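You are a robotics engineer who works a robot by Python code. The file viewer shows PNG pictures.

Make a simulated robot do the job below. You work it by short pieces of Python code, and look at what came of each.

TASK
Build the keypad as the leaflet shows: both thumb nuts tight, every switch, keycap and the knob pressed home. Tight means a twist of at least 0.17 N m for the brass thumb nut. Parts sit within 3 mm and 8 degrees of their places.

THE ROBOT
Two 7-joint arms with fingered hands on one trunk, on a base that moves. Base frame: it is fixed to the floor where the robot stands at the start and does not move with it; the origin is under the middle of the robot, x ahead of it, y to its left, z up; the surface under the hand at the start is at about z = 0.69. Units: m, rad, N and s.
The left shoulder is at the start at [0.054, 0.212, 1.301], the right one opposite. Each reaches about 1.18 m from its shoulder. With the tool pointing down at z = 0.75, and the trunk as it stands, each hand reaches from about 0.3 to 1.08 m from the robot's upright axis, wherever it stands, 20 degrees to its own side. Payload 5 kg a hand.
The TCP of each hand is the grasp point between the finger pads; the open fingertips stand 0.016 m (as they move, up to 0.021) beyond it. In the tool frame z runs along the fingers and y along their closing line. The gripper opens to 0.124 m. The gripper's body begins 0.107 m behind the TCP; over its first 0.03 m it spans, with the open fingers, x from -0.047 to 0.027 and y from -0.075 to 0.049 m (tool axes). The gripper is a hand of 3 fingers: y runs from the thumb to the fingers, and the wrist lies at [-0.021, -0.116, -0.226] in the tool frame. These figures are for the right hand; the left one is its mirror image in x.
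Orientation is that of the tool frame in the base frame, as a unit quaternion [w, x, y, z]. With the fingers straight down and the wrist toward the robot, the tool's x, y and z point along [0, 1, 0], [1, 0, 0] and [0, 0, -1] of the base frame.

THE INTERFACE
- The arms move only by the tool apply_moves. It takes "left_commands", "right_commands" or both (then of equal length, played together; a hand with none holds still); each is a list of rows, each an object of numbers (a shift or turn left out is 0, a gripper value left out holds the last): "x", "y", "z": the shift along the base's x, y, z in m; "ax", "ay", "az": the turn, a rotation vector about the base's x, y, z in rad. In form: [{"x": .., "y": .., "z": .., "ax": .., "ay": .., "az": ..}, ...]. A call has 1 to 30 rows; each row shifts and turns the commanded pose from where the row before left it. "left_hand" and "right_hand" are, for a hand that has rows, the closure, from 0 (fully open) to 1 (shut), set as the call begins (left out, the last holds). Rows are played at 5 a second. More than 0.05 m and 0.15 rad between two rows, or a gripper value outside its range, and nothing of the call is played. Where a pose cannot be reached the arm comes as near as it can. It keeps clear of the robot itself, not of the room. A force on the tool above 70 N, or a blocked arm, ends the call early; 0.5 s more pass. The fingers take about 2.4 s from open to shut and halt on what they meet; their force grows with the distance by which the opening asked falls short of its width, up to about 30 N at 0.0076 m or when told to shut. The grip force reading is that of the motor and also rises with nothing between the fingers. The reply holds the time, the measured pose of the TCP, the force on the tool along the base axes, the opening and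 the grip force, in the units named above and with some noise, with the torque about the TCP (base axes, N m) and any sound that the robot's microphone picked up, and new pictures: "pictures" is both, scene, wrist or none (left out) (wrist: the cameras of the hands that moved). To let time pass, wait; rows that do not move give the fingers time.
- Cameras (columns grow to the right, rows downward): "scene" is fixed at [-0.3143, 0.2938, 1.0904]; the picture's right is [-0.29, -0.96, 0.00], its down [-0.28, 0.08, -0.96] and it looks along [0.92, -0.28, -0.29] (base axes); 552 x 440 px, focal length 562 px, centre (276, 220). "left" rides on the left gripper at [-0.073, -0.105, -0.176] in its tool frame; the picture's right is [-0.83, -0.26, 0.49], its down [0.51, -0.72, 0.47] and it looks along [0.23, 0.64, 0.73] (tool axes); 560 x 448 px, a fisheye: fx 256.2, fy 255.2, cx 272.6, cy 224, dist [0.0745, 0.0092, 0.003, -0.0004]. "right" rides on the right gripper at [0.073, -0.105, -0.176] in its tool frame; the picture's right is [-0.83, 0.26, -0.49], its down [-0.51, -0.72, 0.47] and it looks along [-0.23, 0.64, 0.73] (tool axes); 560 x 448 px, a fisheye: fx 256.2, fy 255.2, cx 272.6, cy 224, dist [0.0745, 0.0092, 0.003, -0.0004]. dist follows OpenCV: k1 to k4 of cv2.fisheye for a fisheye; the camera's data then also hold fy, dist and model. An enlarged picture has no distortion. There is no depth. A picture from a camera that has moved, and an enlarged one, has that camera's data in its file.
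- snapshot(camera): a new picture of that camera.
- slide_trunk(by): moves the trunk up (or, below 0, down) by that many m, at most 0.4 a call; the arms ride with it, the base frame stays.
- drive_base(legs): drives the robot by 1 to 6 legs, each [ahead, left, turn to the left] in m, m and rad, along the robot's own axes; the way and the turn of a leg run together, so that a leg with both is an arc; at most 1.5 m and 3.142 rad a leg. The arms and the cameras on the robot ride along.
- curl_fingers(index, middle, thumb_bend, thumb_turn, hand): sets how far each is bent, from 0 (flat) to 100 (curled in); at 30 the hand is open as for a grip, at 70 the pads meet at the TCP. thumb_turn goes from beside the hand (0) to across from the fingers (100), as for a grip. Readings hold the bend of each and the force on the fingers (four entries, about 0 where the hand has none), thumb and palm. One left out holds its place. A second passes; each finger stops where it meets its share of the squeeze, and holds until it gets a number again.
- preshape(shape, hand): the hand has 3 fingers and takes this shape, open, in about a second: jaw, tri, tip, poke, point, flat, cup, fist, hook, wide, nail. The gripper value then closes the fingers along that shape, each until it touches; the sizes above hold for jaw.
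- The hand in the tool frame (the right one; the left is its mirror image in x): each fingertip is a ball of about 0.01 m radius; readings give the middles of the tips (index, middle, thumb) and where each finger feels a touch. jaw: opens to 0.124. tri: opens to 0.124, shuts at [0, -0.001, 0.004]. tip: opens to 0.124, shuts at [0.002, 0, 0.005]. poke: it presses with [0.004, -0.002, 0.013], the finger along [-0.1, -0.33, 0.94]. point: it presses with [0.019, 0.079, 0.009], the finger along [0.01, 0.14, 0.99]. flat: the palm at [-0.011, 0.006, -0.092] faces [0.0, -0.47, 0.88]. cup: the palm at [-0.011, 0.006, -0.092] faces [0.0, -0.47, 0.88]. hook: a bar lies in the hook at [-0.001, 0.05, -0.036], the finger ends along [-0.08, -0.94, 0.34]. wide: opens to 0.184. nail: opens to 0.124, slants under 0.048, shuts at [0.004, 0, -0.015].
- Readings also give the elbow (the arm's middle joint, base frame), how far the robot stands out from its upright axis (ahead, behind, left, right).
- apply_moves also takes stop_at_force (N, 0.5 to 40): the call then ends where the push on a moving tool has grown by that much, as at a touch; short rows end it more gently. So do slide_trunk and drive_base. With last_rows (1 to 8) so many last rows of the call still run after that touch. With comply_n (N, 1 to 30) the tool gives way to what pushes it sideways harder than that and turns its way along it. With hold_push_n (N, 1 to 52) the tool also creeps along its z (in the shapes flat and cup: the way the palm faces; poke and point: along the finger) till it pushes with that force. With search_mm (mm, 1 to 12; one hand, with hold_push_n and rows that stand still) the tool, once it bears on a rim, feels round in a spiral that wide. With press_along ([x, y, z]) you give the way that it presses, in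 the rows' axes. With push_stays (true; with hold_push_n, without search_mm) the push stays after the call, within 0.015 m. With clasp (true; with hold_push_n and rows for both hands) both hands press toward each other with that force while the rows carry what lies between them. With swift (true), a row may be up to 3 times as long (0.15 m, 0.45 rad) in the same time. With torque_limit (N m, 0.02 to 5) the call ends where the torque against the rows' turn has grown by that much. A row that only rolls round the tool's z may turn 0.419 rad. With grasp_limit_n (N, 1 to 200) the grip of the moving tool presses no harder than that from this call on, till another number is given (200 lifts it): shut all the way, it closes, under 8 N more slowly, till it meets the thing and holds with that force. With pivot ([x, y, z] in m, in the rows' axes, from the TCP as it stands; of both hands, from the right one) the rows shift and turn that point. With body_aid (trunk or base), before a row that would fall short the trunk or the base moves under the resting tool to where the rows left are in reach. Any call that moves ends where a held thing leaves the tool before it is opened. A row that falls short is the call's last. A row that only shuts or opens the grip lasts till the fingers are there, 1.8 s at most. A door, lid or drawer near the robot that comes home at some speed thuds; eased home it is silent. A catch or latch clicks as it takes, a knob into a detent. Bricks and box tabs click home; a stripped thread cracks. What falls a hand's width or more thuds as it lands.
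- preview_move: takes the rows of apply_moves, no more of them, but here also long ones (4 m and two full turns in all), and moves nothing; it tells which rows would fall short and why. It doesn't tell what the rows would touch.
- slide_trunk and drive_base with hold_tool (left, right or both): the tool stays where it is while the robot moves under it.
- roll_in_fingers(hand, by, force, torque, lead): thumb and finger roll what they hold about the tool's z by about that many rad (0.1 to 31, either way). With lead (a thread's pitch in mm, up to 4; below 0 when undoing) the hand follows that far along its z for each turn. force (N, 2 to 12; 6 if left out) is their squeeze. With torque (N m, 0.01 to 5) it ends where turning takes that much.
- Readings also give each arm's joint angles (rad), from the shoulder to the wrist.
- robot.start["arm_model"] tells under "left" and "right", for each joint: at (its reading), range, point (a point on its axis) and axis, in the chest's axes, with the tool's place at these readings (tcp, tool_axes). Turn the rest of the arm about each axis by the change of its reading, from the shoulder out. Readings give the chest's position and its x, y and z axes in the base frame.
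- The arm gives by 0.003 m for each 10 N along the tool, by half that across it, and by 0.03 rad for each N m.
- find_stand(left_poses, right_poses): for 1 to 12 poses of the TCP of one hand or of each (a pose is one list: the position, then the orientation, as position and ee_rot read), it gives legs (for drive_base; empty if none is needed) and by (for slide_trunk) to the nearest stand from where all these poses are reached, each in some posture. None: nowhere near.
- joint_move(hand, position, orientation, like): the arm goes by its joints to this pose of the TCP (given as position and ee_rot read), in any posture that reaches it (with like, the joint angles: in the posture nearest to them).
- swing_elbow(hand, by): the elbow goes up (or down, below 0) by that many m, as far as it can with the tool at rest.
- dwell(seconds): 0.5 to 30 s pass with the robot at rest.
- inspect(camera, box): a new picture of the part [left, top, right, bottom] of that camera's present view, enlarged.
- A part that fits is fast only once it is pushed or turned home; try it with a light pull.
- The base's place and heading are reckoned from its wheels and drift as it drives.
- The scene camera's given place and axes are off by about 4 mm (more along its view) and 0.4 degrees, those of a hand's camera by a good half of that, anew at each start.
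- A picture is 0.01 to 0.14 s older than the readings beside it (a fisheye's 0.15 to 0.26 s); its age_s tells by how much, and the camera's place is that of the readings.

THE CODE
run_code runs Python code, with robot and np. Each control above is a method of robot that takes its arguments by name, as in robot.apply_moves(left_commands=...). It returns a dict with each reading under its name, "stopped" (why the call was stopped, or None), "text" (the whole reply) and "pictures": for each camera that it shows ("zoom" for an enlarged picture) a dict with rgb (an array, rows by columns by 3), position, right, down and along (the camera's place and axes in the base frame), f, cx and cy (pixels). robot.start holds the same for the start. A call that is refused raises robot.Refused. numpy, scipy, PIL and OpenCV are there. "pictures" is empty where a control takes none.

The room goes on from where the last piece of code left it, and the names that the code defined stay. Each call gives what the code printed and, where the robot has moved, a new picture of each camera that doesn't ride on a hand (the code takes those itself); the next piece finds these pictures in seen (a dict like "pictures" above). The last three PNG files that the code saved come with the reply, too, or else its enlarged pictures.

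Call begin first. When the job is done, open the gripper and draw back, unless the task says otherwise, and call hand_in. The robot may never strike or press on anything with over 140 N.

Request:
begin()

```text
The code runs in /workdir/runs/start0.
time_s: 0.0
left_position: [0.6, 0.2629, 0.9656]
left_ee_rot: [0.001, 0.707, 0.707, 0.0]
left_wrist_force: [-0.1, -0.1, 0.3]
left_ft_torque: [-0.02, -0.02, 0.04]
left_finger_gap: 0.1235
left_grasp_force: 0.1
left_shape: jaw
left_bend: [30.0, 30.0, 30.0, 97.0]
left_finger forces: [0.1, 0.1, 0.0, 0.0, 0.0, 0.0]
left_fingertips: [[-0.0087, 0.0712, 0.0043], [0.0165, 0.071, 0.0047], [0.0003, -0.0713, 0.0013]]
left_joint angles: [0.616, 0.592, -0.152, 2.283, 0.473, -1.724, 0.483]
left_elbow: [0.1844, 0.4741, 0.9233]
right_position: [0.6488, -0.3227, 0.9182]
right_ee_rot: [-0.001, 0.708, 0.707, 0.0]
right_wrist_force: [-0.8, -0.2, -0.4]
right_ft_torque: [-0.02, -0.01, 0.03]
right_finger_gap: 0.1238
right_grasp_force: 0.0
right_shape: jaw
right_bend: [30.0, 30.0, 30.0, 97.0]
right_finger forces: [0.0, 0.0, 0.1, 0.0, 0.1, 0.0]
right_fingertips: [[0.0089, 0.0705, 0.004], [-0.0165, 0.0726, 0.0053], [-0.0002, -0.0716, 0.002]]
right_joint angles: [0.576, 0.452, 0.019, 2.101, 0.417, -1.625, 0.208]
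right_elbow: [0.1771, -0.4208, 0.8892]
trunk travel left (down, up): [-0.49, 0.074]
robot x, y, heading: [0.0017, -0.0005, -0.001]
stands out: [0.744, 0.26, 0.564, 0.504]
chest position: [0.0352, -0.001, 1.3081]
chest axes: [[0.9335, 0.0, -0.3587], [0.0, 1.0, 0.0], [0.3587, 0.0, 0.9335]]
at 0 s; pictures: scene
```

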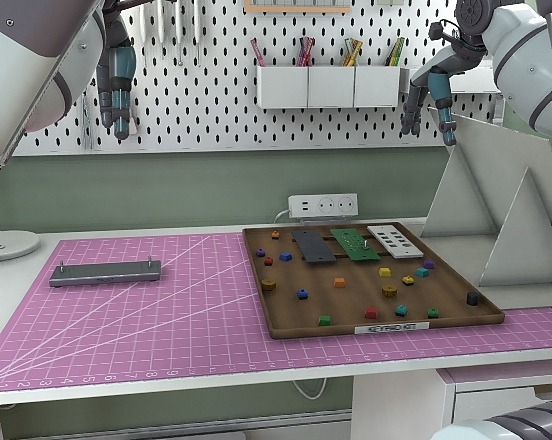

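```python
import numpy as np, cv2, json
from PIL import Image
print(robot.start.keys())
print(robot.start['arm_model'])
def save(p,name):
    Image.fromarray(p['rgb']).save(name)
l=robot.snapshot(camera='left'); r=robot.snapshot(camera='right')
print(l.keys()); 
for k,v in l['pictures'].items(): print(k,{a:b for a,b in v.items() if a!='rgb'})
save(l['pictures']['left'],'l.png'); save(r['pictures']['right'],'r.png')
z=robot.inspect(camera='scene',box=[230,200,520,350])
save(z['pictures']['zoom'],'z.png')
print({a:b for a,b in z['pictures']['zoom'].items() if a!='rgb'})
```

```text
dict_keys(['stopped', 'text', 'time_s', 'left_position', 'left_ee_rot', 'left_wrist_force', 'left_ft_torque', 'left_finger_gap', 'left_grasp_force', 'left_shape', 'left_bend', 'left_finger forces', 'left_fingertips', 'left_joint angles', 'left_elbow', 'right_position', 'right_ee_rot', 'right_wrist_force', 'right_ft_torque', 'right_finger_gap', 'right_grasp_force', 'right_shape', 'right_bend', 'right_finger forces', 'right_fingertips', 'right_joint angles', 'right_elbow', 'trunk travel left (down, up)', 'robot x, y, heading', 'stands out', 'chest position', 'chest axes', 'pictures', 'arm_model'])
{'left': {'at': [0.61662, 0.59202, -0.15237, 2.28219, 0.47316, -1.72369, 0.48398], 'range': [[-1.15192, 2.96706], [-0.40143, 2.56563], [-2.56563, 2.56563], [0.03491, 2.51327], [-2.86234, 2.86234], [-2.00713, 2.00713], [-3.00197, 3.00197]], 'point': [[0.02, 0.1279, 0.0], [0.02, 0.2117, 0.0], [0.0889, 0.2918, -0.0972], [0.2803, 0.4742, -0.3058], [0.3607, 0.4214, -0.1962], [0.4611, 0.2833, 0.0508], [0.5078, 0.2833, 0.0217]], 'axis': [[0.0, -1.0, 0.0], [0.8158, 0.0, 0.5784], [-0.4799, -0.558, 0.677], [0.1951, -0.8202, -0.5378], [-0.3345, 0.4598, -0.8226], [-0.2464, -0.8852, -0.3946], [-0.8481, -0.0001, 0.5298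]], 'slides': [False, False, False, False, False, False, False], 'tcp': [0.6501, 0.262, -0.1182], 'tool_axes': [[-0.0002, 1.0, -0.0001], [0.9335, 0.0002, 0.3585], [0.3585, 0.0, -0.9335]]}, 'right': {'at': [0.57648, 0.45204, 0.01955, 2.10068, 0.41678, -1.6249, 0.20735], 'range': [[-1.15192, 2.96706], [-0.40143, 2.56563], [-2.56563, 2.56563], [0.03491, 2.51327], [-2.86234, 2.86234], [-2.00713, 2.00713], [-3.00197, 3.00197]], 'point': [[0.02, -0.128, 0.0], [0.02, -0.2117, 0.0], [0.0904, -0.2744, -0.1082], [0.2845, -0.4214, -0.341], [0.3814, -0.4062, -0.2332], [0.523, -0.3444, 0.0243], [0.5697, -0.3444, -0.0048]], 'axis': [[0.0, -1.0, 0.0], [-0.8384, 0.0, -0.545], [0.4902, -0.4369, -0.7542], [-0.2544, -0.8994, 0.3556], [0.4716, 0.2056, 0.8575], [0.1091, -0.9786, 0.1747], [0.8483, 0.0, -0.5296]], 'slides': [False, False, False, False, False, False, False], 'tcp': [0.712, -0.3231, -0.1446], 'tool_axes': [[0.0, 1.0, 0.0], [0.9334, 0.0, 0.3588], [0.3588, 0.0, -0.9334]]}}
dict_keys(['stopped', 'text', 'taken', 'pictures'])
left {'position': array([0.4958, 0.1884, 1.1409]), 'right': array([-0.2619, -0.8306, -0.4915]), 'down': array([-0.722 ,  0.5066, -0.4712]), 'along': array([ 0.6404,  0.2313, -0.7324]), 'f': 256.2, 'cx': 272.6, 'cy': 224.0, 'fy': 255.2, 'dist': array([ 0.0745,  0.0092,  0.003 , -0.0004]), 'model': 'fisheye', 'age_s': 0.21}
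{'position': array([-0.3143,  0.2938,  1.0904]), 'right': array([-0.2926, -0.9562,  0.    ]), 'down': array([-0.2766,  0.0846, -0.9572]), 'along': array([ 0.9153, -0.2801, -0.2893]), 'f': 1070.3, 'cx': 87.6, 'cy': 115.3, 'age_s': 0.093}
at 0 s; pictures: l.png, r.png, z.png
```

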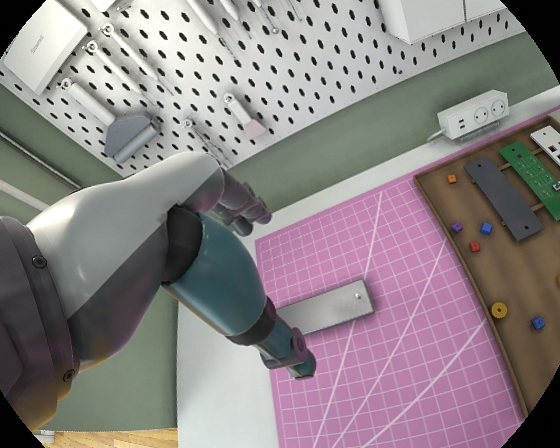

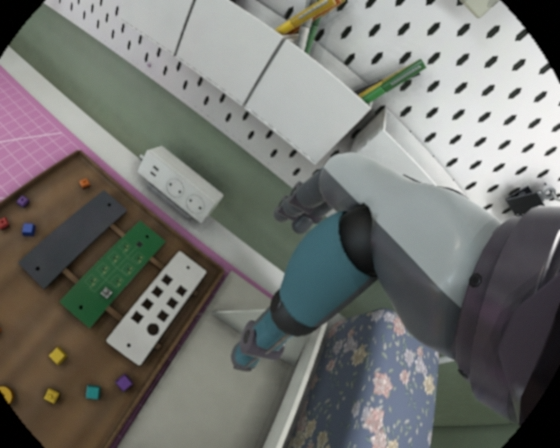

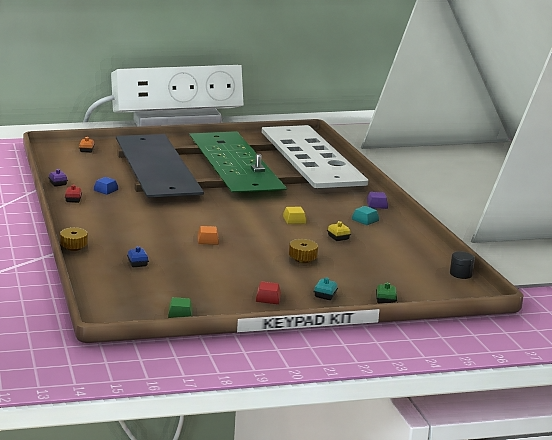

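```python
from scipy.spatial.transform import Rotation as Rot
def ray(p,u,v):
    if p.get('model')=='fisheye':
        K=np.array([[p['f'],0,p['cx']],[0,p['fy'],p['cy']],[0,0,1.]])
        xy=cv2.fisheye.undistortPoints(np.array([[[u,v]]],float),K,np.array(p['dist'],float))[0,0]
    else:
        xy=[(u-p['cx'])/p['f'],(v-p['cy'])/p.get('fy',p['f'])]
    d=xy[0]*np.array(p['right'])+xy[1]*np.array(p['down'])+np.array(p['along'])
    return d/np.linalg.norm(d)
def bp(p,u,v,z):
    d=ray(p,u,v); o=np.array(p['position']); return o+d*(z-o[2])/d[2]
def proj(p,X):
    X=np.atleast_2d(X)-np.array(p['position'])
    c=np.stack([X@np.array(p['right']),X@np.array(p['down']),X@np.array(p['along'])],1)
    if p.get('model')=='fisheye':
        r=np.hypot(c[:,0],c[:,1]); th=np.arctan2(r,c[:,2]); k=p['dist']
        td=th*(1+k[0]*th**2+k[1]*th**4+k[2]*th**6+k[3]*th**8)
        s=td/np.maximum(r,1e-9)
        return np.stack([p['f']*c[:,0]*s+p['cx'],p['fy']*c[:,1]*s+p['cy']],1)
    return np.stack([p['f']*c[:,0]/c[:,2]+p['cx'],p.get('fy',p['f'])*c[:,1]/c[:,2]+p['cy']],1)
np.set_printoptions(precision=4,suppress=True,linewidth=160)
S=robot.start['pictures']['scene']
for n,(u,v) in dict(caseL=(50,286),caseR=(160,280),trayFL=(272,338),trayFR=(504,322),trayBL=(243,232),trayBR=(398,226),standb1=(421,237),standb2=(478,286),tablefrontL=(0,403),tablefrontR=(552,360),back=(200,227)).items():
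    print(n,bp(S,u,v,0.69))
z=robot.inspect(camera='scene',box=[380,80,552,330]); save(z['pictures']['zoom'],'z.png')
z=robot.inspect(camera='scene',box=[30,230,180,310]); save(z['pictures']['zoom'],'z2.png')
z=robot.inspect(camera='right',box=[150,224,460,448]); save(z['pictures']['zoom'],'z3.png')
```

```text
caseL [0.683  0.4076 0.69  ]
caseR [0.6535 0.2183 0.69  ]
trayFL [0.3877 0.0851 0.69  ]
trayFR [ 0.3313 -0.2705  0.69  ]
trayBL [0.8835 0.0066 0.69  ]
trayBR [ 0.8205 -0.3568  0.69  ]
standb1 [ 0.7319 -0.3656  0.69  ]
standb2 [ 0.461 -0.318  0.69 ]
tablefrontL [0.3314 0.4383 0.69  ]
tablefrontR [ 0.219 -0.259  0.69 ]
back [0.9504 0.0947 0.69  ]
at 0 s; pictures: z.png, z2.png, z3.png
```

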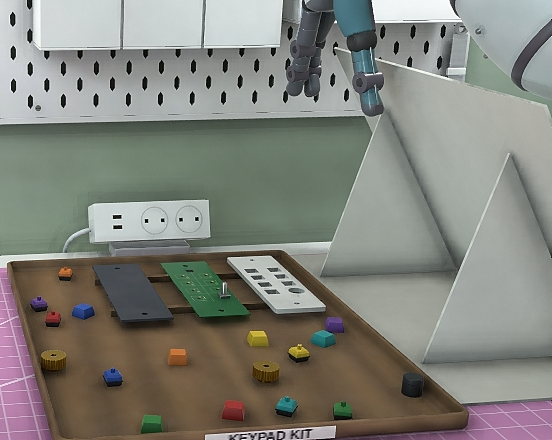

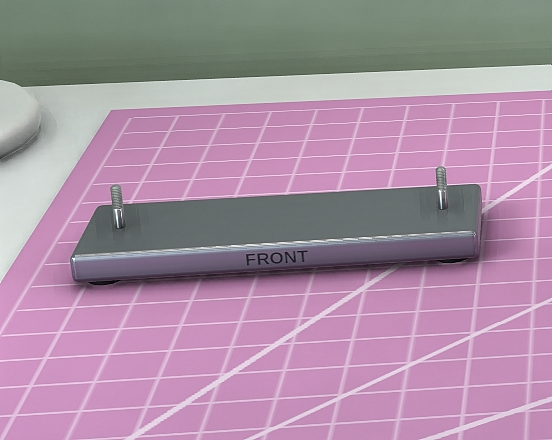

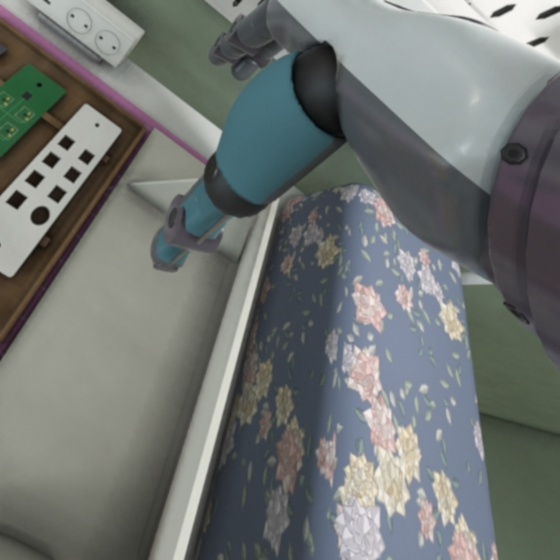

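```python
def q2R(q): return Rot.from_quat([q[1],q[2],q[3],q[0]])
def R2q(R):
    q=R.as_quat(); return [q[3],q[0],q[1],q[2]]
R0=Rot.from_matrix(np.array([[0,1,0],[1,0,0],[0,0,-1.]]).T)
ST={'last':robot.start}
CMD={h:[np.array(robot.start[h+'_position']),q2R(robot.start[h+'_ee_rot'])] for h in('left','right')}
def upd(r):
    ST['last']=r; return r
def pose(h,r=None):
    r=r or ST['last']; return np.array(r[h+'_position']),q2R(r[h+'_ee_rot'])
def brief(r,h):
    p,R=pose(h,r)
    print(h,'t',r['time_s'],'p',p,'rv',np.degrees((R*R0.inv()).as_rotvec()).round(1),'F',r[h+'_wrist_force'],'T',r[h+'_ft_torque'],'gap',r[h+'_finger_gap'],'gf',r[h+'_grasp_force'],'stop',r['stopped'])
def rows_to(p0,Ra,p1,Rb,step=0.04,astep=0.12,nmin=1):
    d=np.array(p1)-p0; rv=(Rb*Ra.inv()).as_rotvec()
    n=max(nmin,int(np.ceil(max(np.linalg.norm(d)/step,np.linalg.norm(rv)/astep))))
    return [dict(x=d[0]/n,y=d[1]/n,z=d[2]/n,ax=rv[0]/n,ay=rv[1]/n,az=rv[2]/n) for i in range(n)]
def snap(h,name=None):
    p=robot.snapshot(camera=h)['pictures'][h]
    if name: save(p,name)
    return p
def zoom(c,box,name=None):
    p=robot.inspect(camera=c,box=[int(round(b)) for b in box])['pictures']['zoom']
    if name: save(p,name)
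    return p
R1=snap('right')
r=upd(robot.apply_moves(right_commands=[dict(z=0.04)]*4))
brief(r,'right'); print(r['text'])
R2=snap('right','r.png')
```

```text
right t 1.5 p [ 0.6485 -0.3247  1.0796] rv [ 0.   0.2 -0.1] F [0.1, 0.0, -0.6] T [0.02, 0.0, -0.02] gap 0.1237 gf 0.0 stop None
time_s: 1.5
left_position: [0.6002, 0.2634, 0.9654]
left_ee_rot: [0.001, 0.707, 0.707, 0.0]
left_wrist_force: [-0.3, 0.2, -0.4]
left_ft_torque: [0.0, 0.01, 0.0]
left_finger_gap: 0.1235
left_grasp_force: 0.0
left_shape: jaw
left_bend: [30.0, 30.0, 30.0, 97.0]
left_finger forces: [0.0, 0.0, 0.0, 0.1, 0.1, 0.0]
left_fingertips: [[-0.0087, 0.0712, 0.0043], [0.0165, 0.071, 0.0047], [0.0003, -0.0713, 0.0013]]
left_joint angles: [0.616, 0.592, -0.152, 2.283, 0.473, -1.724, 0.483]
left_elbow: [0.1844, 0.4741, 0.9233]
right_position: [0.6485, -0.3247, 1.0796]
right_ee_rot: [-0.001, 0.708, 0.707, -0.001]
right_wrist_force: [0.1, 0.0, -0.6]
right_ft_torque: [0.02, 0.0, -0.02]
right_finger_gap: 0.1237
right_grasp_force: 0.0
right_shape: jaw
right_bend: [30.0, 30.0, 30.0, 97.0]
right_finger forces: [0.0, 0.0, 0.0, 0.1, 0.0, 0.1]
right_fingertips: [[0.0089, 0.0705, 0.004], [-0.0165, 0.0726, 0.0053], [-0.0002, -0.0716, 0.002]]
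right_joint angles: [0.866, 0.627, -0.056, 2.162, 0.642, -1.874, 0.391]
right_elbow: [0.2692, -0.4927, 0.9778]
right joints allow a turn about the tool's z of: [2.094, -3.84]
trunk travel left (down, up): [-0.49, 0.074]
robot x, y, heading: [0.0017, -0.0004, -0.001]
stands out: [0.744, 0.26, 0.565, 0.581]
chest position: [0.0359, 0.0002, 1.3083]
chest axes: [[0.9334, -0.0001, -0.3589], [0.0, 1.0, -0.0005], [0.3589, 0.0004, 0.9334]]
at 2 s; pictures: scene, r.png
```

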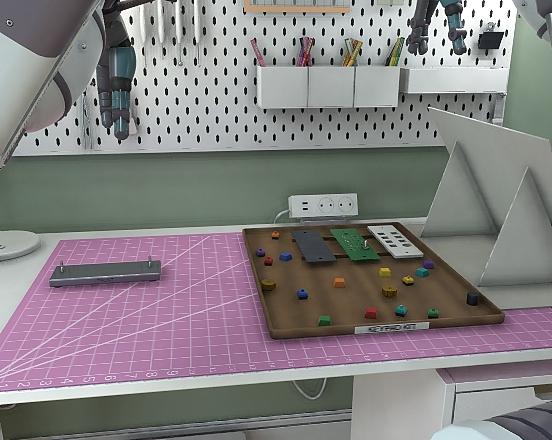

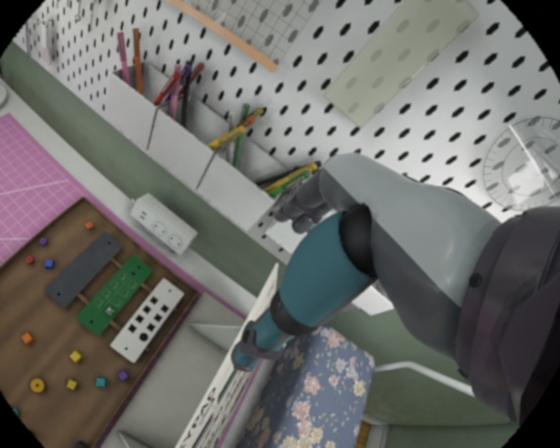

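```python
def tri(obs):
    A=np.zeros((3,3));b=np.zeros(3)
    for p,u,v in obs:
        d=ray(p,u,v);M=np.eye(3)-np.outer(d,d);A+=M;b+=M@np.array(p['position'])
    X=np.linalg.solve(A,b)
    return X,[float(np.linalg.norm(proj(p,X)[0]-[u,v]).round(1)) for p,u,v in obs]
print(tri([(S,428,107),(R2,277,265)]))
print(tri([(R1,385,310),(R2,335,329)]))
p,R=pose('right')
Rt=Rot.from_euler('z',60,degrees=True)*R0
rows=rows_to(p,R,[0.60,-0.62,1.12],Rt)
print(robot.preview_move(right_commands=rows)['text'])
```

```text
(array([ 0.7303, -0.3623,  0.9766]), [2.3, 3.3])
(array([ 0.7868, -0.6538,  0.7631]), [2.6, 2.2])
every row is in reach
right fingertips at the last pose, as now bent (base frame): [[0.627, -0.552, 1.115], [0.649, -0.564, 1.114], [0.564, -0.681, 1.116]]
at 2 s; pictures: scene
```

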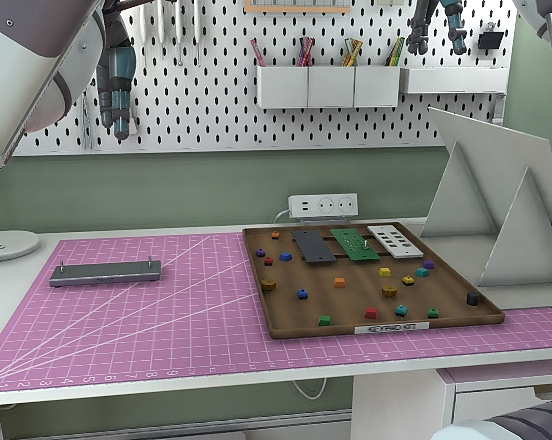

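```python
r=upd(robot.apply_moves(right_commands=rows))
brief(r,'right'); print(r['right_elbow'])
R3=snap('right','r.png')
```

```text
right t 2.9 p [ 0.6292 -0.4322  1.0921] rv [-0.2 -0.5 22.6] F [0.8, -0.6, 0.0] T [0.02, 0.01, -0.01] gap 0.1237 gf 0.0 stop stopped in row 5 (right hand): the arm was blocked; the commanded pose is now the measured one
[0.2021, -0.5853, 1.0369]
at 3 s; pictures: scene, r.png
```

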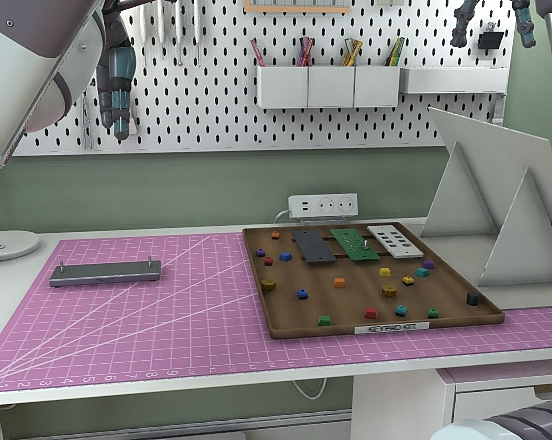

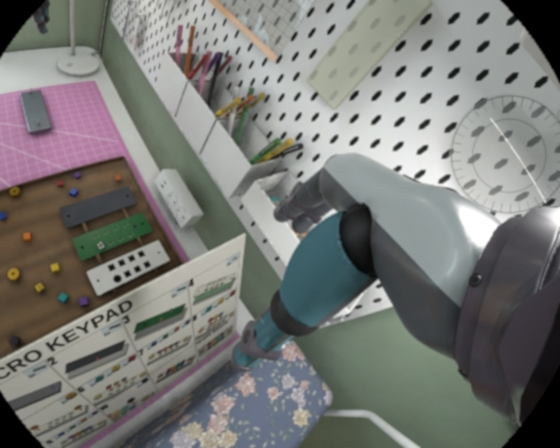

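```python
print(r['text'])
z=zoom('right',[0,230,260,448],'z.png')
z=zoom('scene',[400,0,552,120],'z2.png')
```

```text
time_s: 2.9
left_position: [0.6002, 0.263, 0.9655]
left_ee_rot: [0.001, 0.707, 0.707, 0.0]
left_wrist_force: [0.1, 0.3, -0.2]
left_ft_torque: [-0.01, -0.02, 0.0]
left_finger_gap: 0.1235
left_grasp_force: 0.0
left_shape: jaw
left_bend: [30.0, 30.0, 30.0, 97.0]
left_finger forces: [0.0, 0.0, 0.0, 0.1, 0.1, 0.0]
left_fingertips: [[-0.0087, 0.0712, 0.0043], [0.0165, 0.071, 0.0047], [0.0003, -0.0713, 0.0013]]
left_joint angles: [0.618, 0.592, -0.152, 2.283, 0.473, -1.724, 0.483]
left_elbow: [0.188, 0.4768, 0.9231]
right_position: [0.6292, -0.4322, 1.0921]
right_ee_rot: [0.004, 0.555, 0.832, 0.002]
right_wrist_force: [0.8, -0.6, 0.0]
right_ft_torque: [0.02, 0.01, -0.01]
right_finger_gap: 0.1237
right_grasp_force: 0.0
right_shape: jaw
right_bend: [30.0, 30.0, 30.0, 97.0]
right_finger forces: [0.1, 0.0, 0.0, 0.1, 0.0, 0.0]
right_fingertips: [[0.0089, 0.0705, 0.004], [-0.0165, 0.0726, 0.0053], [-0.0002, -0.0716, 0.002]]
right_joint angles: [0.747, 0.883, 0.124, 2.014, 1.124, -1.646, -0.031]
right_elbow: [0.2021, -0.5853, 1.0369]
right joints allow a turn about the tool's z of: [2.618, -3.142]
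the right wrist leant on something, up to 17 N
trunk travel left (down, up): [-0.49, 0.074]
robot x, y, heading: [0.0018, -0.0005, -0.001]
stands out: [0.728, 0.26, 0.564, 0.675]
chest position: [0.0349, -0.0005, 1.3087]
chest axes: [[0.9333, 0.0, -0.3591], [0.0, 1.0, 0.0], [0.3591, 0.0, 0.9333]]
stops so far: 1
stopped in row 5 (right hand): the arm was blocked; the commanded pose is now the measured one
at 3 s; pictures: z.png, z2.png
```

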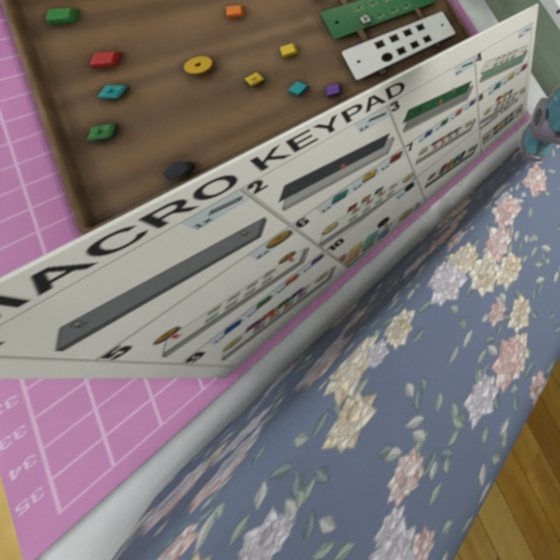

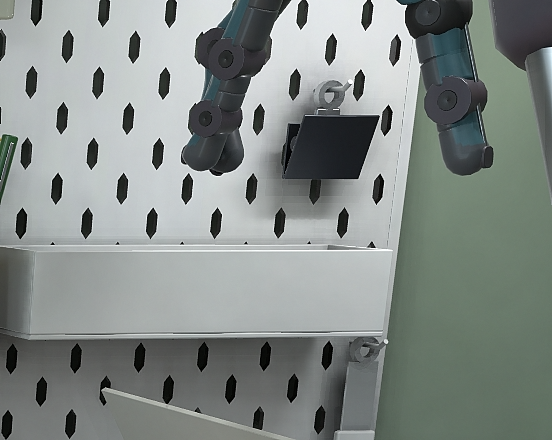

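```python
def goto(h,p1,Rb=None,step=0.04,astep=0.12,nmin=1,pre=False,**kw):
    p0,Ra=CMD[h]
    if Rb is None: Rb=Ra
    rows=rows_to(p0,Ra,p1,Rb,step,astep,nmin)
    if pre:
        print(robot.preview_move(**{h+'_commands':rows})['text']); return
    while rows:
        r=upd(robot.apply_moves(**{h+'_commands':rows[:30]},**kw)); rows=rows[30:]
        if r['stopped']: break
    if r['stopped']: CMD[h]=list(pose(h))
    else: CMD[h]=[np.array(p1,float),Rb]
    for line in r['text'].split('\n'):
        if ':' not in line[:45] and not line.startswith('right joints') and not line.startswith('left joints'): print('  !',line)
    return r
def yaw(d): return Rot.from_euler('z',d,degrees=True)*R0
CMD['right']=list(pose('right'))
r=goto('right',[0.648,-0.33,1.08],yaw(0),step=0.02,astep=0.08); brief(r,'right'); print(r['text'])
```

```text
right t 4.7 p [ 0.6471 -0.3297  1.0813] rv [ 0.2  0.3 -0.2] F [0.2, 0.2, 0.2] T [-0.01, -0.02, 0.0] gap 0.1237 gf 0.0 stop None
time_s: 4.7
left_position: [0.6001, 0.2631, 0.9656]
left_ee_rot: [0.001, 0.707, 0.707, 0.0]
left_wrist_force: [-0.3, -0.6, -0.6]
left_ft_torque: [0.01, 0.0, 0.0]
left_finger_gap: 0.1235
left_grasp_force: 0.0
left_shape: jaw
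left_bend: [30.0, 30.0, 30.0, 97.0]
left_finger forces: [0.0, 0.0, 0.0, 0.0, 0.0, 0.0]
left_fingertips: [[-0.0087, 0.0712, 0.0043], [0.0165, 0.071, 0.0047], [0.0003, -0.0713, 0.0013]]
left_joint angles: [0.618, 0.592, -0.152, 2.283, 0.473, -1.724, 0.483]
left_elbow: [0.1875, 0.4742, 0.9255]
right_position: [0.6471, -0.3297, 1.0813]
right_ee_rot: [-0.003, 0.708, 0.706, -0.001]
right_wrist_force: [0.2, 0.2, 0.2]
right_ft_torque: [-0.01, -0.02, 0.0]
right_finger_gap: 0.1237
right_grasp_force: 0.0
right_shape: jaw
right_bend: [30.0, 30.0, 30.0, 97.0]
right_finger forces: [0.0, 0.0, 0.0, 0.0, 0.0, 0.0]
right_fingertips: [[0.0089, 0.0705, 0.004], [-0.0165, 0.0726, 0.0053], [-0.0002, -0.0716, 0.002]]
right_joint angles: [0.883, 0.763, -0.138, 2.159, 0.745, -1.791, 0.501]
right_elbow: [0.2557, -0.5379, 1.0165]
right joints allow a turn about the tool's z of: [2.094, -3.84]
trunk travel left (down, up): [-0.49, 0.074]
robot x, y, heading: [0.0017, -0.0005, -0.001]
stands out: [0.743, 0.26, 0.564, 0.634]
chest position: [0.0347, -0.0004, 1.3088]
chest axes: [[0.9333, -0.0001, -0.359], [0.0, 1.0, -0.0001], [0.359, 0.0001, 0.9333]]
stops so far: 1
at 5 s; pictures: scene
```

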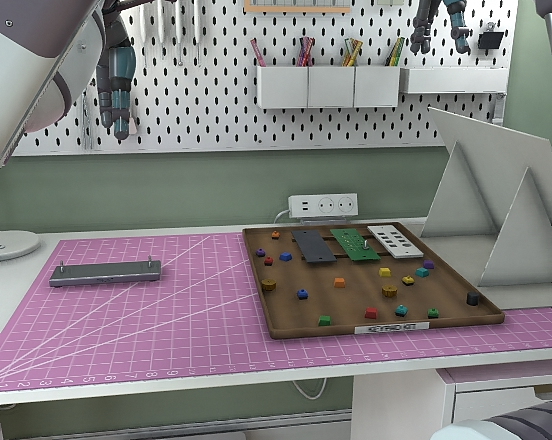

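```python
Rt=Rot.from_euler('z',-60,degrees=True)*Rot.from_euler('y',-40,degrees=True)*R0
print(Rt.apply([0.23,0.64,0.73]), Rt.apply([0.021,-0.116,-0.226]))
goto('left',[0.58,0.08,1.02],Rt,pre=True)
r=goto('left',[0.58,0.08,1.02],Rt,step=0.02,astep=0.08); brief(r,'left')
L=snap('left','l.png')
```

```text
[ 0.6789 -0.716  -0.1478] [-0.0989  0.2133  0.0986]
every row is in reach
left fingertips at the last pose, as now bent (base frame): [[0.601, 0.026, 1.061], [0.623, 0.038, 1.061], [0.553, 0.126, 0.971]]
left t 8.5 p [0.5773 0.0793 1.0202] rv [-20.7 -36.1 -57.3] F [0.7, 0.5, 0.4] T [0.0, 0.01, -0.03] gap 0.1235 gf 0.0 stop None
at 8 s; pictures: scene, l.png
```

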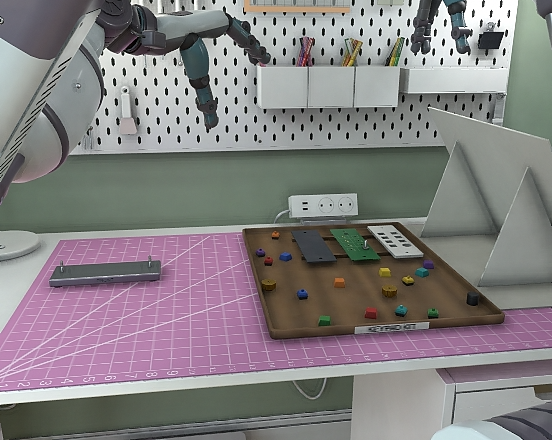

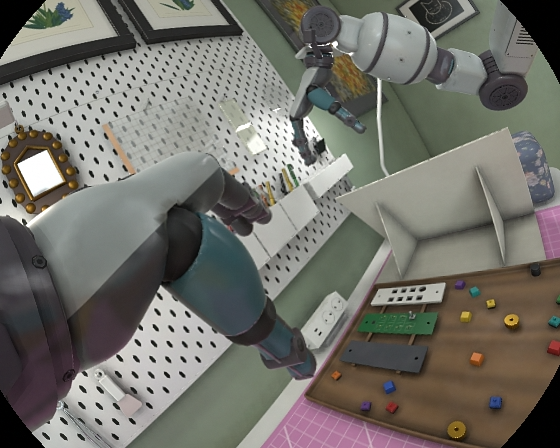

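```python
z=zoom('left',[280,0,540,210],'z.png')
print(proj(L,[[0.53,-0.5,1.32],[0.53,-0.35,1.3]]))
```

```text
[[337.1215  32.73  ]
 [320.1883  29.3918]]
at 8 s; pictures: z.png
```

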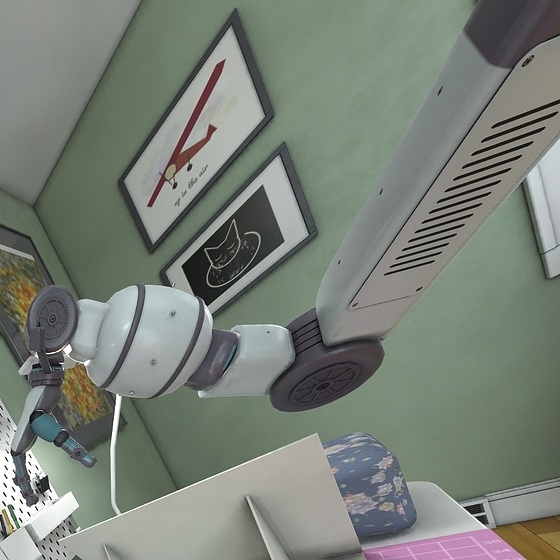

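```python
print(tri([(S,428,107),(L,337,198),(R3,245,235)]))
print(bp(L,510,128,0.977),bp(L,337,198,0.977))
print(bp(L,535,212,0.69))
r=goto('right',[0.60,-0.17,1.06],yaw(0),step=0.02); brief(r,'right'); print(r['right_elbow'])
L2=snap('left','l.png')
z=zoom('left',[290,0,500,200],'z.png')
```

```text
(array([ 0.7345, -0.3705,  0.965 ]), [6.8, 4.2, 4.6])
[ 0.3376 -0.2166  0.977 ] [ 0.6782 -0.276   0.977 ]
[ 0.2967 -0.4676  0.69  ]
right t 10.6 p [ 0.6009 -0.1686  1.0612] rv [-0.2  0.3 -0.2] F [0.0, 0.6, -0.7] T [0.01, -0.02, 0.0] gap 0.1237 gf 0.1 stop None
[0.3183, -0.5193, 1.05]
at 11 s; pictures: scene, l.png, z.png
```

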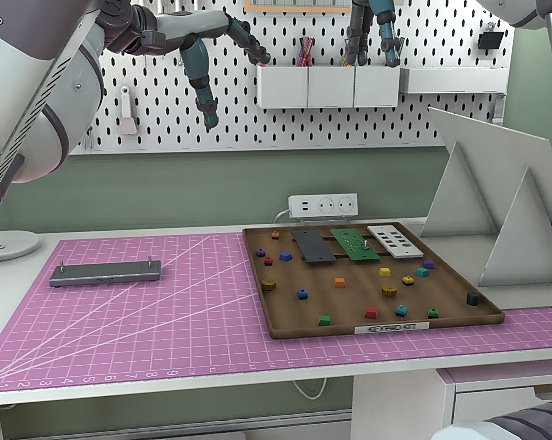

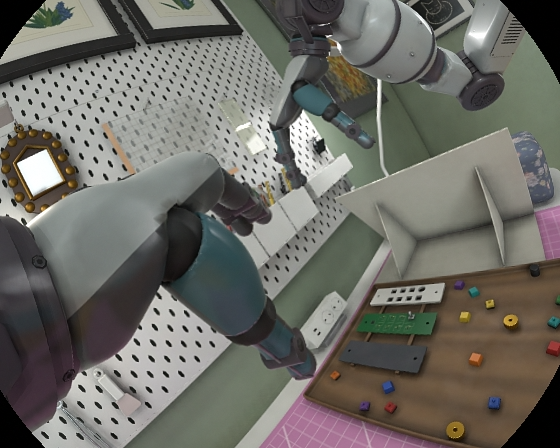

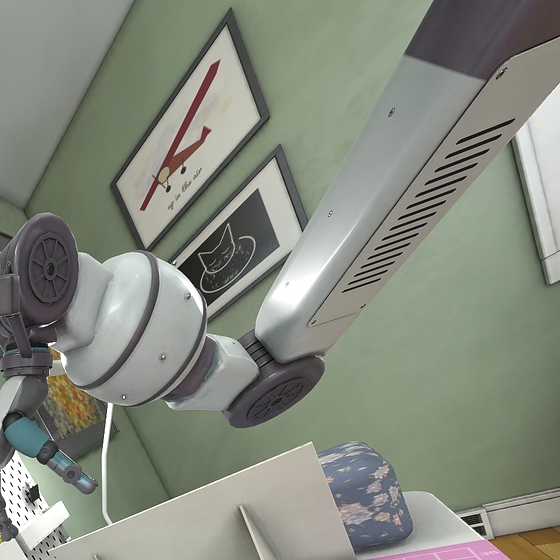

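```python
def crop(p,u,v,name=None,w=30,k=8):
    im=Image.fromarray(p['rgb']).crop((u-w,v-w,u+w,v+w)).resize((2*w*k,2*w*k),Image.BICUBIC)
    if name: im.save(name)
    return im
print(tri([(R2,277,265),(R3,245,235)]))
print(tri([(S,428,107),(R3,245,235)]))
print(tri([(L,337,198),(R3,245,235)]))
print(tri([(L,337,198),(S,428,107)]))
print(tri([(L,401,279),(S,421,237)]))
print(tri([(L,504,263),(S,478,286)]))
print(tri([(L,336,376),(S,275,235)]))
print({a:b for a,b in L.items() if a!='rgb'})
print({a:b for a,b in L2.items() if a!='rgb'})
print({a:b for a,b in R3.items() if a!='rgb'})
```

```text
(array([ 0.7438, -0.3762,  0.9515]), [0.4, 0.3])
(array([ 0.7361, -0.3706,  0.9714]), [4.6, 6.4])
(array([ 0.736 , -0.3776,  0.9557]), [1.3, 2.2])
(array([ 0.7134, -0.3441,  0.9704]), [3.5, 4.4])
(array([ 0.6499, -0.3109,  0.7178]), [1.9, 2.3])
(array([ 0.411 , -0.2772,  0.7144]), [1.0, 1.2])
(array([ 0.7117, -0.017 ,  0.7343]), [0.6, 0.6])
{'position': array([0.4166, 0.2096, 1.0871]), 'right': array([-0.6588, -0.5172, -0.5464]), 'down': array([ 0.3133,  0.4717, -0.8243]), 'along': array([ 0.684 , -0.7142, -0.1487]), 'f': 256.2, 'cx': 272.6, 'cy': 224.0, 'fy': 255.2, 'dist': array([ 0.0745,  0.0092,  0.003 , -0.0004]), 'model': 'fisheye', 'age_s': 0.195}
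{'position': array([0.4166, 0.2099, 1.087 ]), 'right': array([-0.6591, -0.5176, -0.5455]), 'down': array([ 0.3125,  0.4713, -0.8248]), 'along': array([ 0.6841, -0.7141, -0.1489]), 'f': 256.2, 'cx': 272.6, 'cy': 224.0, 'fy': 255.2, 'dist': array([ 0.0745,  0.0092,  0.003 , -0.0004]), 'model': 'fisheye', 'age_s': 0.209}
{'position': array([ 0.5032, -0.4046,  1.2674]), 'right': array([ 0.5557, -0.6662,  0.4973]), 'down': array([-0.4671, -0.7451, -0.476 ]), 'along': array([ 0.6877,  0.0322, -0.7253]), 'f': 256.2, 'cx': 272.6, 'cy': 224.0, 'fy': 255.2, 'dist': array([ 0.0745,  0.0092,  0.003 , -0.0004]), 'model': 'fisheye', 'age_s': 0.212}
at 11 s; pictures: none, as the robot has not moved
```

```python
def ori(yw,pitch=0,roll=0):
    return Rot.from_euler('z',yw,degrees=True)*Rot.from_euler('y',-pitch,degrees=True)*Rot.from_euler('x',roll,degrees=True)*R0
goto('right',[0.58,-0.22,1.08],ori(-20,45),pre=True)
r=goto('right',[0.58,-0.22,1.08],ori(-20,45),step=0.02,astep=0.06); brief(r,'right'); print(r['right_elbow'])
L3=snap('left','l.png'); R4=snap('right','r.png')
```

```text
right hand would fall short: row 5, 6, 7, 8 (row 5: joint 4 at its end (1 is at the shoulder); short by 0.007 m and 0.087 rad; the last pose is in reach with the trunk moved by 0.05 m; with body_aid the robot looks for a place from which the rows are in reach)
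right fingertips at the last pose, as now bent (base frame): [[0.634, -0.228, 1.128], [0.627, -0.252, 1.128], [0.534, -0.201, 1.029]]
  ! right hand out of reach, approached as far as the arm can: row 8 (row 8: joint 4 at its end (1 is at the shoulder); short by 0.003 m and 0.052 rad)
right t 12.6 p [ 0.5924 -0.1928  1.072 ] rv [ -3.8 -20.7  -9. ] F [0.8, 0.3, 0.1] T [-0.05, -0.04, -0.01] gap 0.1237 gf 0.1 stop None
[0.2732, -0.5504, 1.0379]
at 13 s; pictures: scene, l.png, r.png
```

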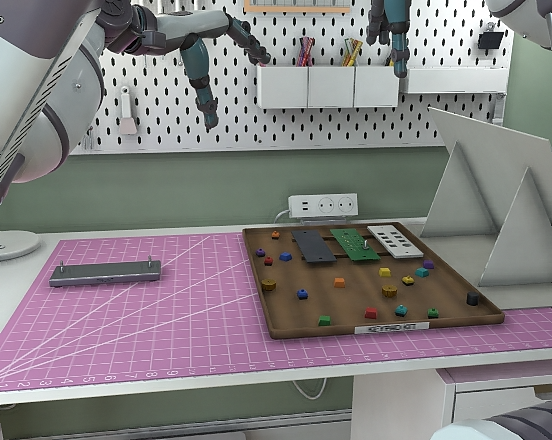

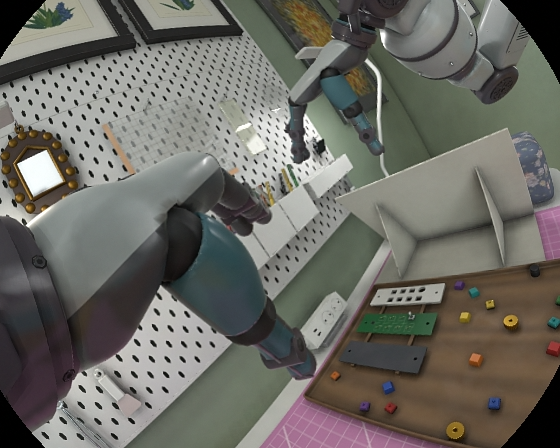

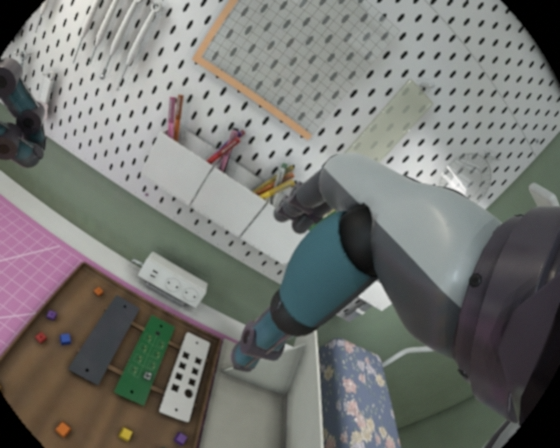

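```python
print(r['text'])
CMD['right']=list(pose('right'))
z=zoom('left',[280,20,400,140],'z.png')
for uv in [(298,52),(335,52),(368,62),(380,90),(382,150),(388,175)]:
    d=ray(L3,*uv);o=L3['position']
    print(uv,[ (o+d*(yy-o[1])/d[1]).round(2) for yy in (-0.4,-0.55,-0.7,-0.85)])
print(tri([(L3,381,150),(R3,375,414)]),tri([(L3,381,150),(R4,412,350)]),tri([(R3,375,414),(R4,412,350),(R2,420,368)]))
```

```text
time_s: 12.6
left_position: [0.5776, 0.0794, 1.02]
left_ee_rot: [0.329, 0.908, 0.245, 0.088]
left_wrist_force: [0.1, 0.7, 0.4]
left_ft_torque: [-0.03, -0.01, 0.04]
left_finger_gap: 0.1235
left_grasp_force: 0.0
left_shape: jaw
left_bend: [30.0, 30.0, 30.0, 97.0]
left_finger forces: [0.0, 0.0, 0.1, 0.0, 0.0, 0.0]
left_fingertips: [[-0.0087, 0.0712, 0.0043], [0.0165, 0.071, 0.0047], [0.0003, -0.0713, 0.0013]]
left_joint angles: [0.478, 0.599, -0.155, 2.234, 1.353, -0.909, -0.531]
left_elbow: [0.1332, 0.4748, 0.908]
right_position: [0.5924, -0.1928, 1.072]
right_ee_rot: [0.15, 0.748, 0.638, 0.104]
right_wrist_force: [0.8, 0.3, 0.1]
right_ft_torque: [-0.05, -0.04, -0.01]
right_finger_gap: 0.1237
right_grasp_force: 0.1
right_shape: jaw
right_bend: [30.0, 30.0, 30.0, 97.0]
right_finger forces: [0.1, 0.0, 0.0, 0.0, 0.0, 0.0]
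right_fingertips: [[0.0089, 0.0705, 0.004], [-0.0165, 0.0726, 0.0053], [-0.0002, -0.0716, 0.002]]
right_joint angles: [0.984, 0.831, -0.696, 2.508, 0.202, -1.78, 1.07]
right_elbow: [0.2732, -0.5504, 1.0379]
right hand out of reach, approached as far as the arm can: row 8 (row 8: joint 4 at its end (1 is at the shoulder); short by 0.003 m and 0.052 rad)
right joints allow a turn about the tool's z of: [0.175, -4.712]
trunk travel left (down, up): [-0.49, 0.074]
robot x, y, heading: [0.0017, -0.0005, -0.001]
stands out: [0.675, 0.26, 0.568, 0.641]
chest position: [0.036, -0.0004, 1.3083]
chest axes: [[0.9335, 0.0, -0.3586], [0.0, 1.0, -0.0002], [0.3586, 0.0002, 0.9335]]
stops so far: 1
(298, 52) [array([ 0.62, -0.4 ,  1.31]), array([ 0.67, -0.55,  1.37]), array([ 0.71, -0.7 ,  1.43]), array([ 0.76, -0.85,  1.48])]
(335, 52) [array([ 0.54, -0.4 ,  1.26]), array([ 0.58, -0.55,  1.3 ]), array([ 0.61, -0.7 ,  1.34]), array([ 0.64, -0.85,  1.38])]
(368, 62) [array([ 0.5 , -0.4 ,  1.19]), array([ 0.52, -0.55,  1.22]), array([ 0.54, -0.7 ,  1.25]), array([ 0.56, -0.85,  1.27])]
(380, 90) [array([ 0.51, -0.4 ,  1.13]), array([ 0.53, -0.55,  1.14]), array([ 0.55, -0.7 ,  1.15]), array([ 0.58, -0.85,  1.16])]
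(382, 150) [array([ 0.57, -0.4 ,  1.01]), array([ 0.61, -0.55,  0.99]), array([ 0.65, -0.7 ,  0.97]), array([ 0.69, -0.85,  0.95])]
(388, 175) [array([ 0.59, -0.4 ,  0.95]), array([ 0.63, -0.55,  0.91]), array([ 0.68, -0.7 ,  0.88]), array([ 0.72, -0.85,  0.84])]
(array([ 0.6679, -0.7192,  0.9705]), [2.1, 4.8]) (array([ 0.6369, -0.6134,  0.9832]), [1.3, 2.0]) (array([ 0.6986, -0.77  ,  0.9262]), [2.4, 1.9, 3.5])
at 13 s; pictures: z.png
```

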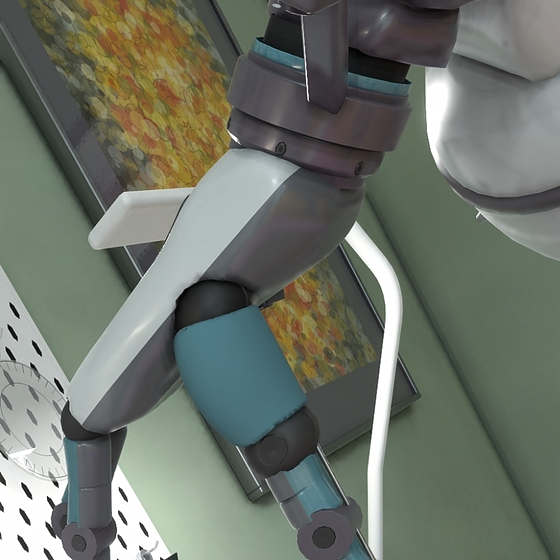

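```python
for uv in [(520,130),(540,140),(553,190)]:
    d=ray(L3,*uv);o=L3['position']
    print(uv,[ (o+d*(yy-o[1])/d[1]).round(2) for yy in (-0.45,-0.55,-0.7)])
QUIET=('time_s','left_','right_','trunk travel','robot x','stands out','chest','right joints allow','left joints allow','stops so far')
def extra(r):
    for line in r['text'].split('\n'):
        if not line.startswith(QUIET): print('  !',line)
def goto(h,p1,Rb=None,step=0.04,astep=0.12,nmin=1,pre=False,meas=True,**kw):
    p0,Ra=pose(h) if meas else CMD[h]
    if Rb is None: Rb=CMD[h][1]
    rows=rows_to(p0,Ra,p1,Rb,step,astep,nmin)
    if pre:
        print(robot.preview_move(**{h+'_commands':rows[:30]})['text']); return
    while rows:
        r=upd(robot.apply_moves(**{h+'_commands':rows[:30]},**kw)); rows=rows[30:]
        short='out of reach' in r['text']
        if r['stopped'] or short: break
    if r['stopped'] or short: CMD[h]=list(pose(h))
    else: CMD[h]=[np.array(p1,float),Rb]
    extra(r)
    return r
r=goto('right',[0.52,-0.28,1.06],ori(10),step=0.02,astep=0.06); brief(r,'right'); print(r['right_elbow'])
goto('right',[0.42,-0.40,1.04],ori(30),pre=True)
```

```text
(520, 130) [array([ 0.28, -0.45,  0.9 ]), array([ 0.25, -0.55,  0.88]), array([ 0.22, -0.7 ,  0.83])]
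(540, 140) [array([ 0.24, -0.45,  0.86]), array([ 0.21, -0.55,  0.83]), array([ 0.17, -0.7 ,  0.78])]
(553, 190) [array([ 0.24, -0.45,  0.74]), array([ 0.22, -0.55,  0.69]), array([ 0.18, -0.7 ,  0.61])]
  ! right hand out of reach, approached as far as the arm can: row 1 (row 1: joint 4 at its end (1 is at the shoulder); short by 0.008 m and 0.017 rad)
right t 13.2 p [ 0.5898 -0.1981  1.0702] rv [ -3.3 -19.7  -8.1] F [0.1, -0.4, -0.5] T [0.01, 0.01, -0.04] gap 0.1237 gf 0.1 stop None
[0.2653, -0.555, 1.0446]
right hand would fall short: row 1, 2, 3, 4, 5, 6, 7 (row 1: joint 4 at its end (1 is at the shoulder); short by 0.036 m and 0.105 rad; another posture of the arm reaches the last pose; with body_aid the robot looks for a place from which the rows are in reach)
right fingertips at the last pose, as now bent (base frame): [[0.477, -0.356, 1.035], [0.491, -0.377, 1.034], [0.358, -0.435, 1.038]]
at 13 s; pictures: scene
```

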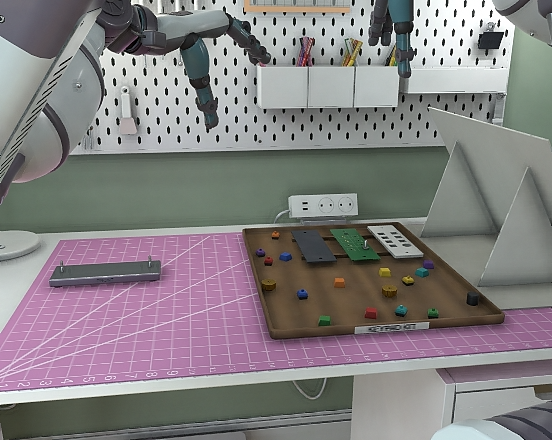

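```python
r=goto('right',[0.60,-0.23,1.06],ori(0),step=0.02,astep=0.06); brief(r,'right'); print(r['right_elbow'])
r=goto('right',[0.54,-0.34,1.04],ori(15),step=0.02,astep=0.06); brief(r,'right'); print(r['right_elbow'])
L4=snap('left','l.png')
```

```text
right t 15.0 p [ 0.6008 -0.231   1.0586] rv [-0.2  0.4  0.3] F [0.8, 0.2, -0.7] T [0.01, 0.02, 0.02] gap 0.1237 gf 0.0 stop None
[0.2681, -0.5757, 1.0793]
right t 16.9 p [ 0.5401 -0.3384  1.0405] rv [ 0.1 -0.2 14.9] F [0.5, -0.2, -0.6] T [0.0, 0.02, 0.01] gap 0.1237 gf 0.0 stop None
[0.1026, -0.6815, 1.2267]
at 17 s; pictures: scene, l.png
```

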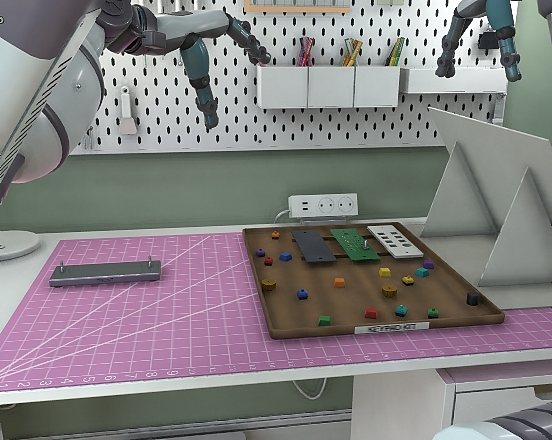

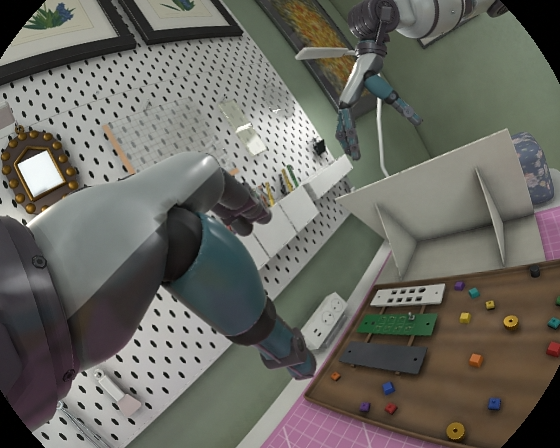

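```python
r=goto('right',[0.46,-0.46,1.02],ori(35),step=0.02,astep=0.06); brief(r,'right'); print(r['right_elbow'])
if not r['stopped']:
    r=goto('right',[0.42,-0.56,1.00],ori(55),step=0.02,astep=0.06); brief(r,'right'); print(r['right_elbow'])
R5=snap('right','r.png');L4=snap('left','l.png')
```

```text
right t 19.1 p [ 0.46   -0.4633  1.0198] rv [ 0.1  0.1 35.1] F [0.4, 0.6, -0.2] T [0.01, -0.01, 0.0] gap 0.1237 gf 0.1 stop None
[0.0074, -0.6607, 1.4643]
right t 20.7 p [ 0.4197 -0.5593  1.0007] rv [ 0.  -0.3 54.8] F [-0.3, 0.3, -0.1] T [-0.02, -0.03, -0.02] gap 0.1237 gf 0.0 stop None
[-0.0332, -0.6703, 1.4141]
at 21 s; pictures: scene, r.png, l.png
```

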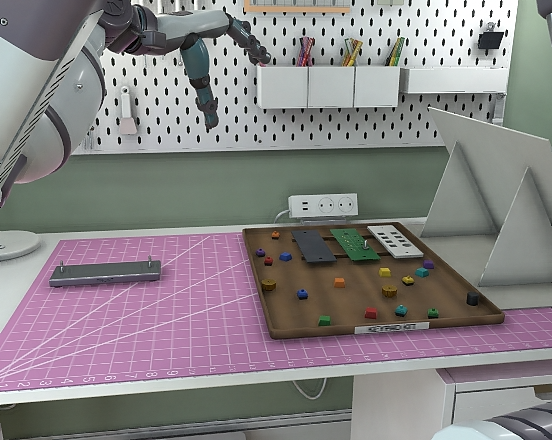

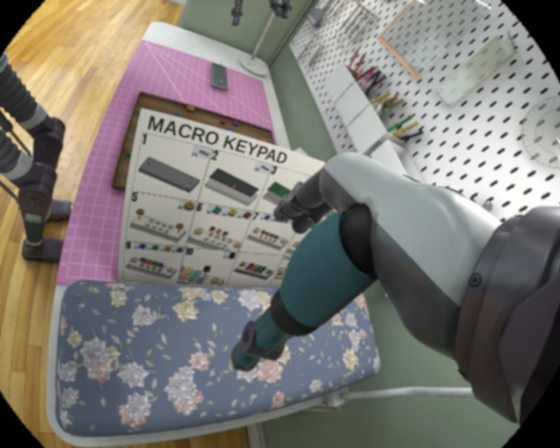

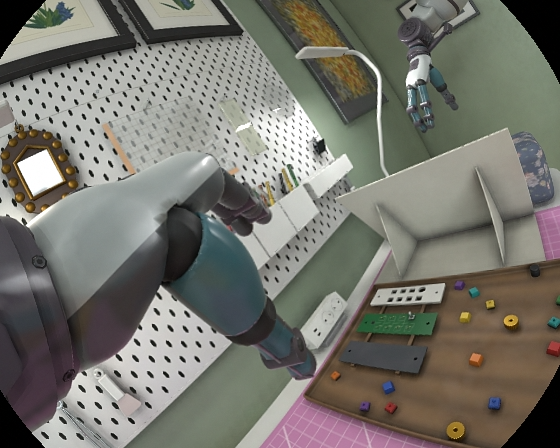

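```python
z=zoom('right',[115,105,305,295],'z.png')
z1=zoom('right',[125,135,225,235],'z1.png')
z2=zoom('right',[115,195,215,295],'z2.png')
```

```text
at 21 s; pictures: z.png, z1.png, z2.png
```

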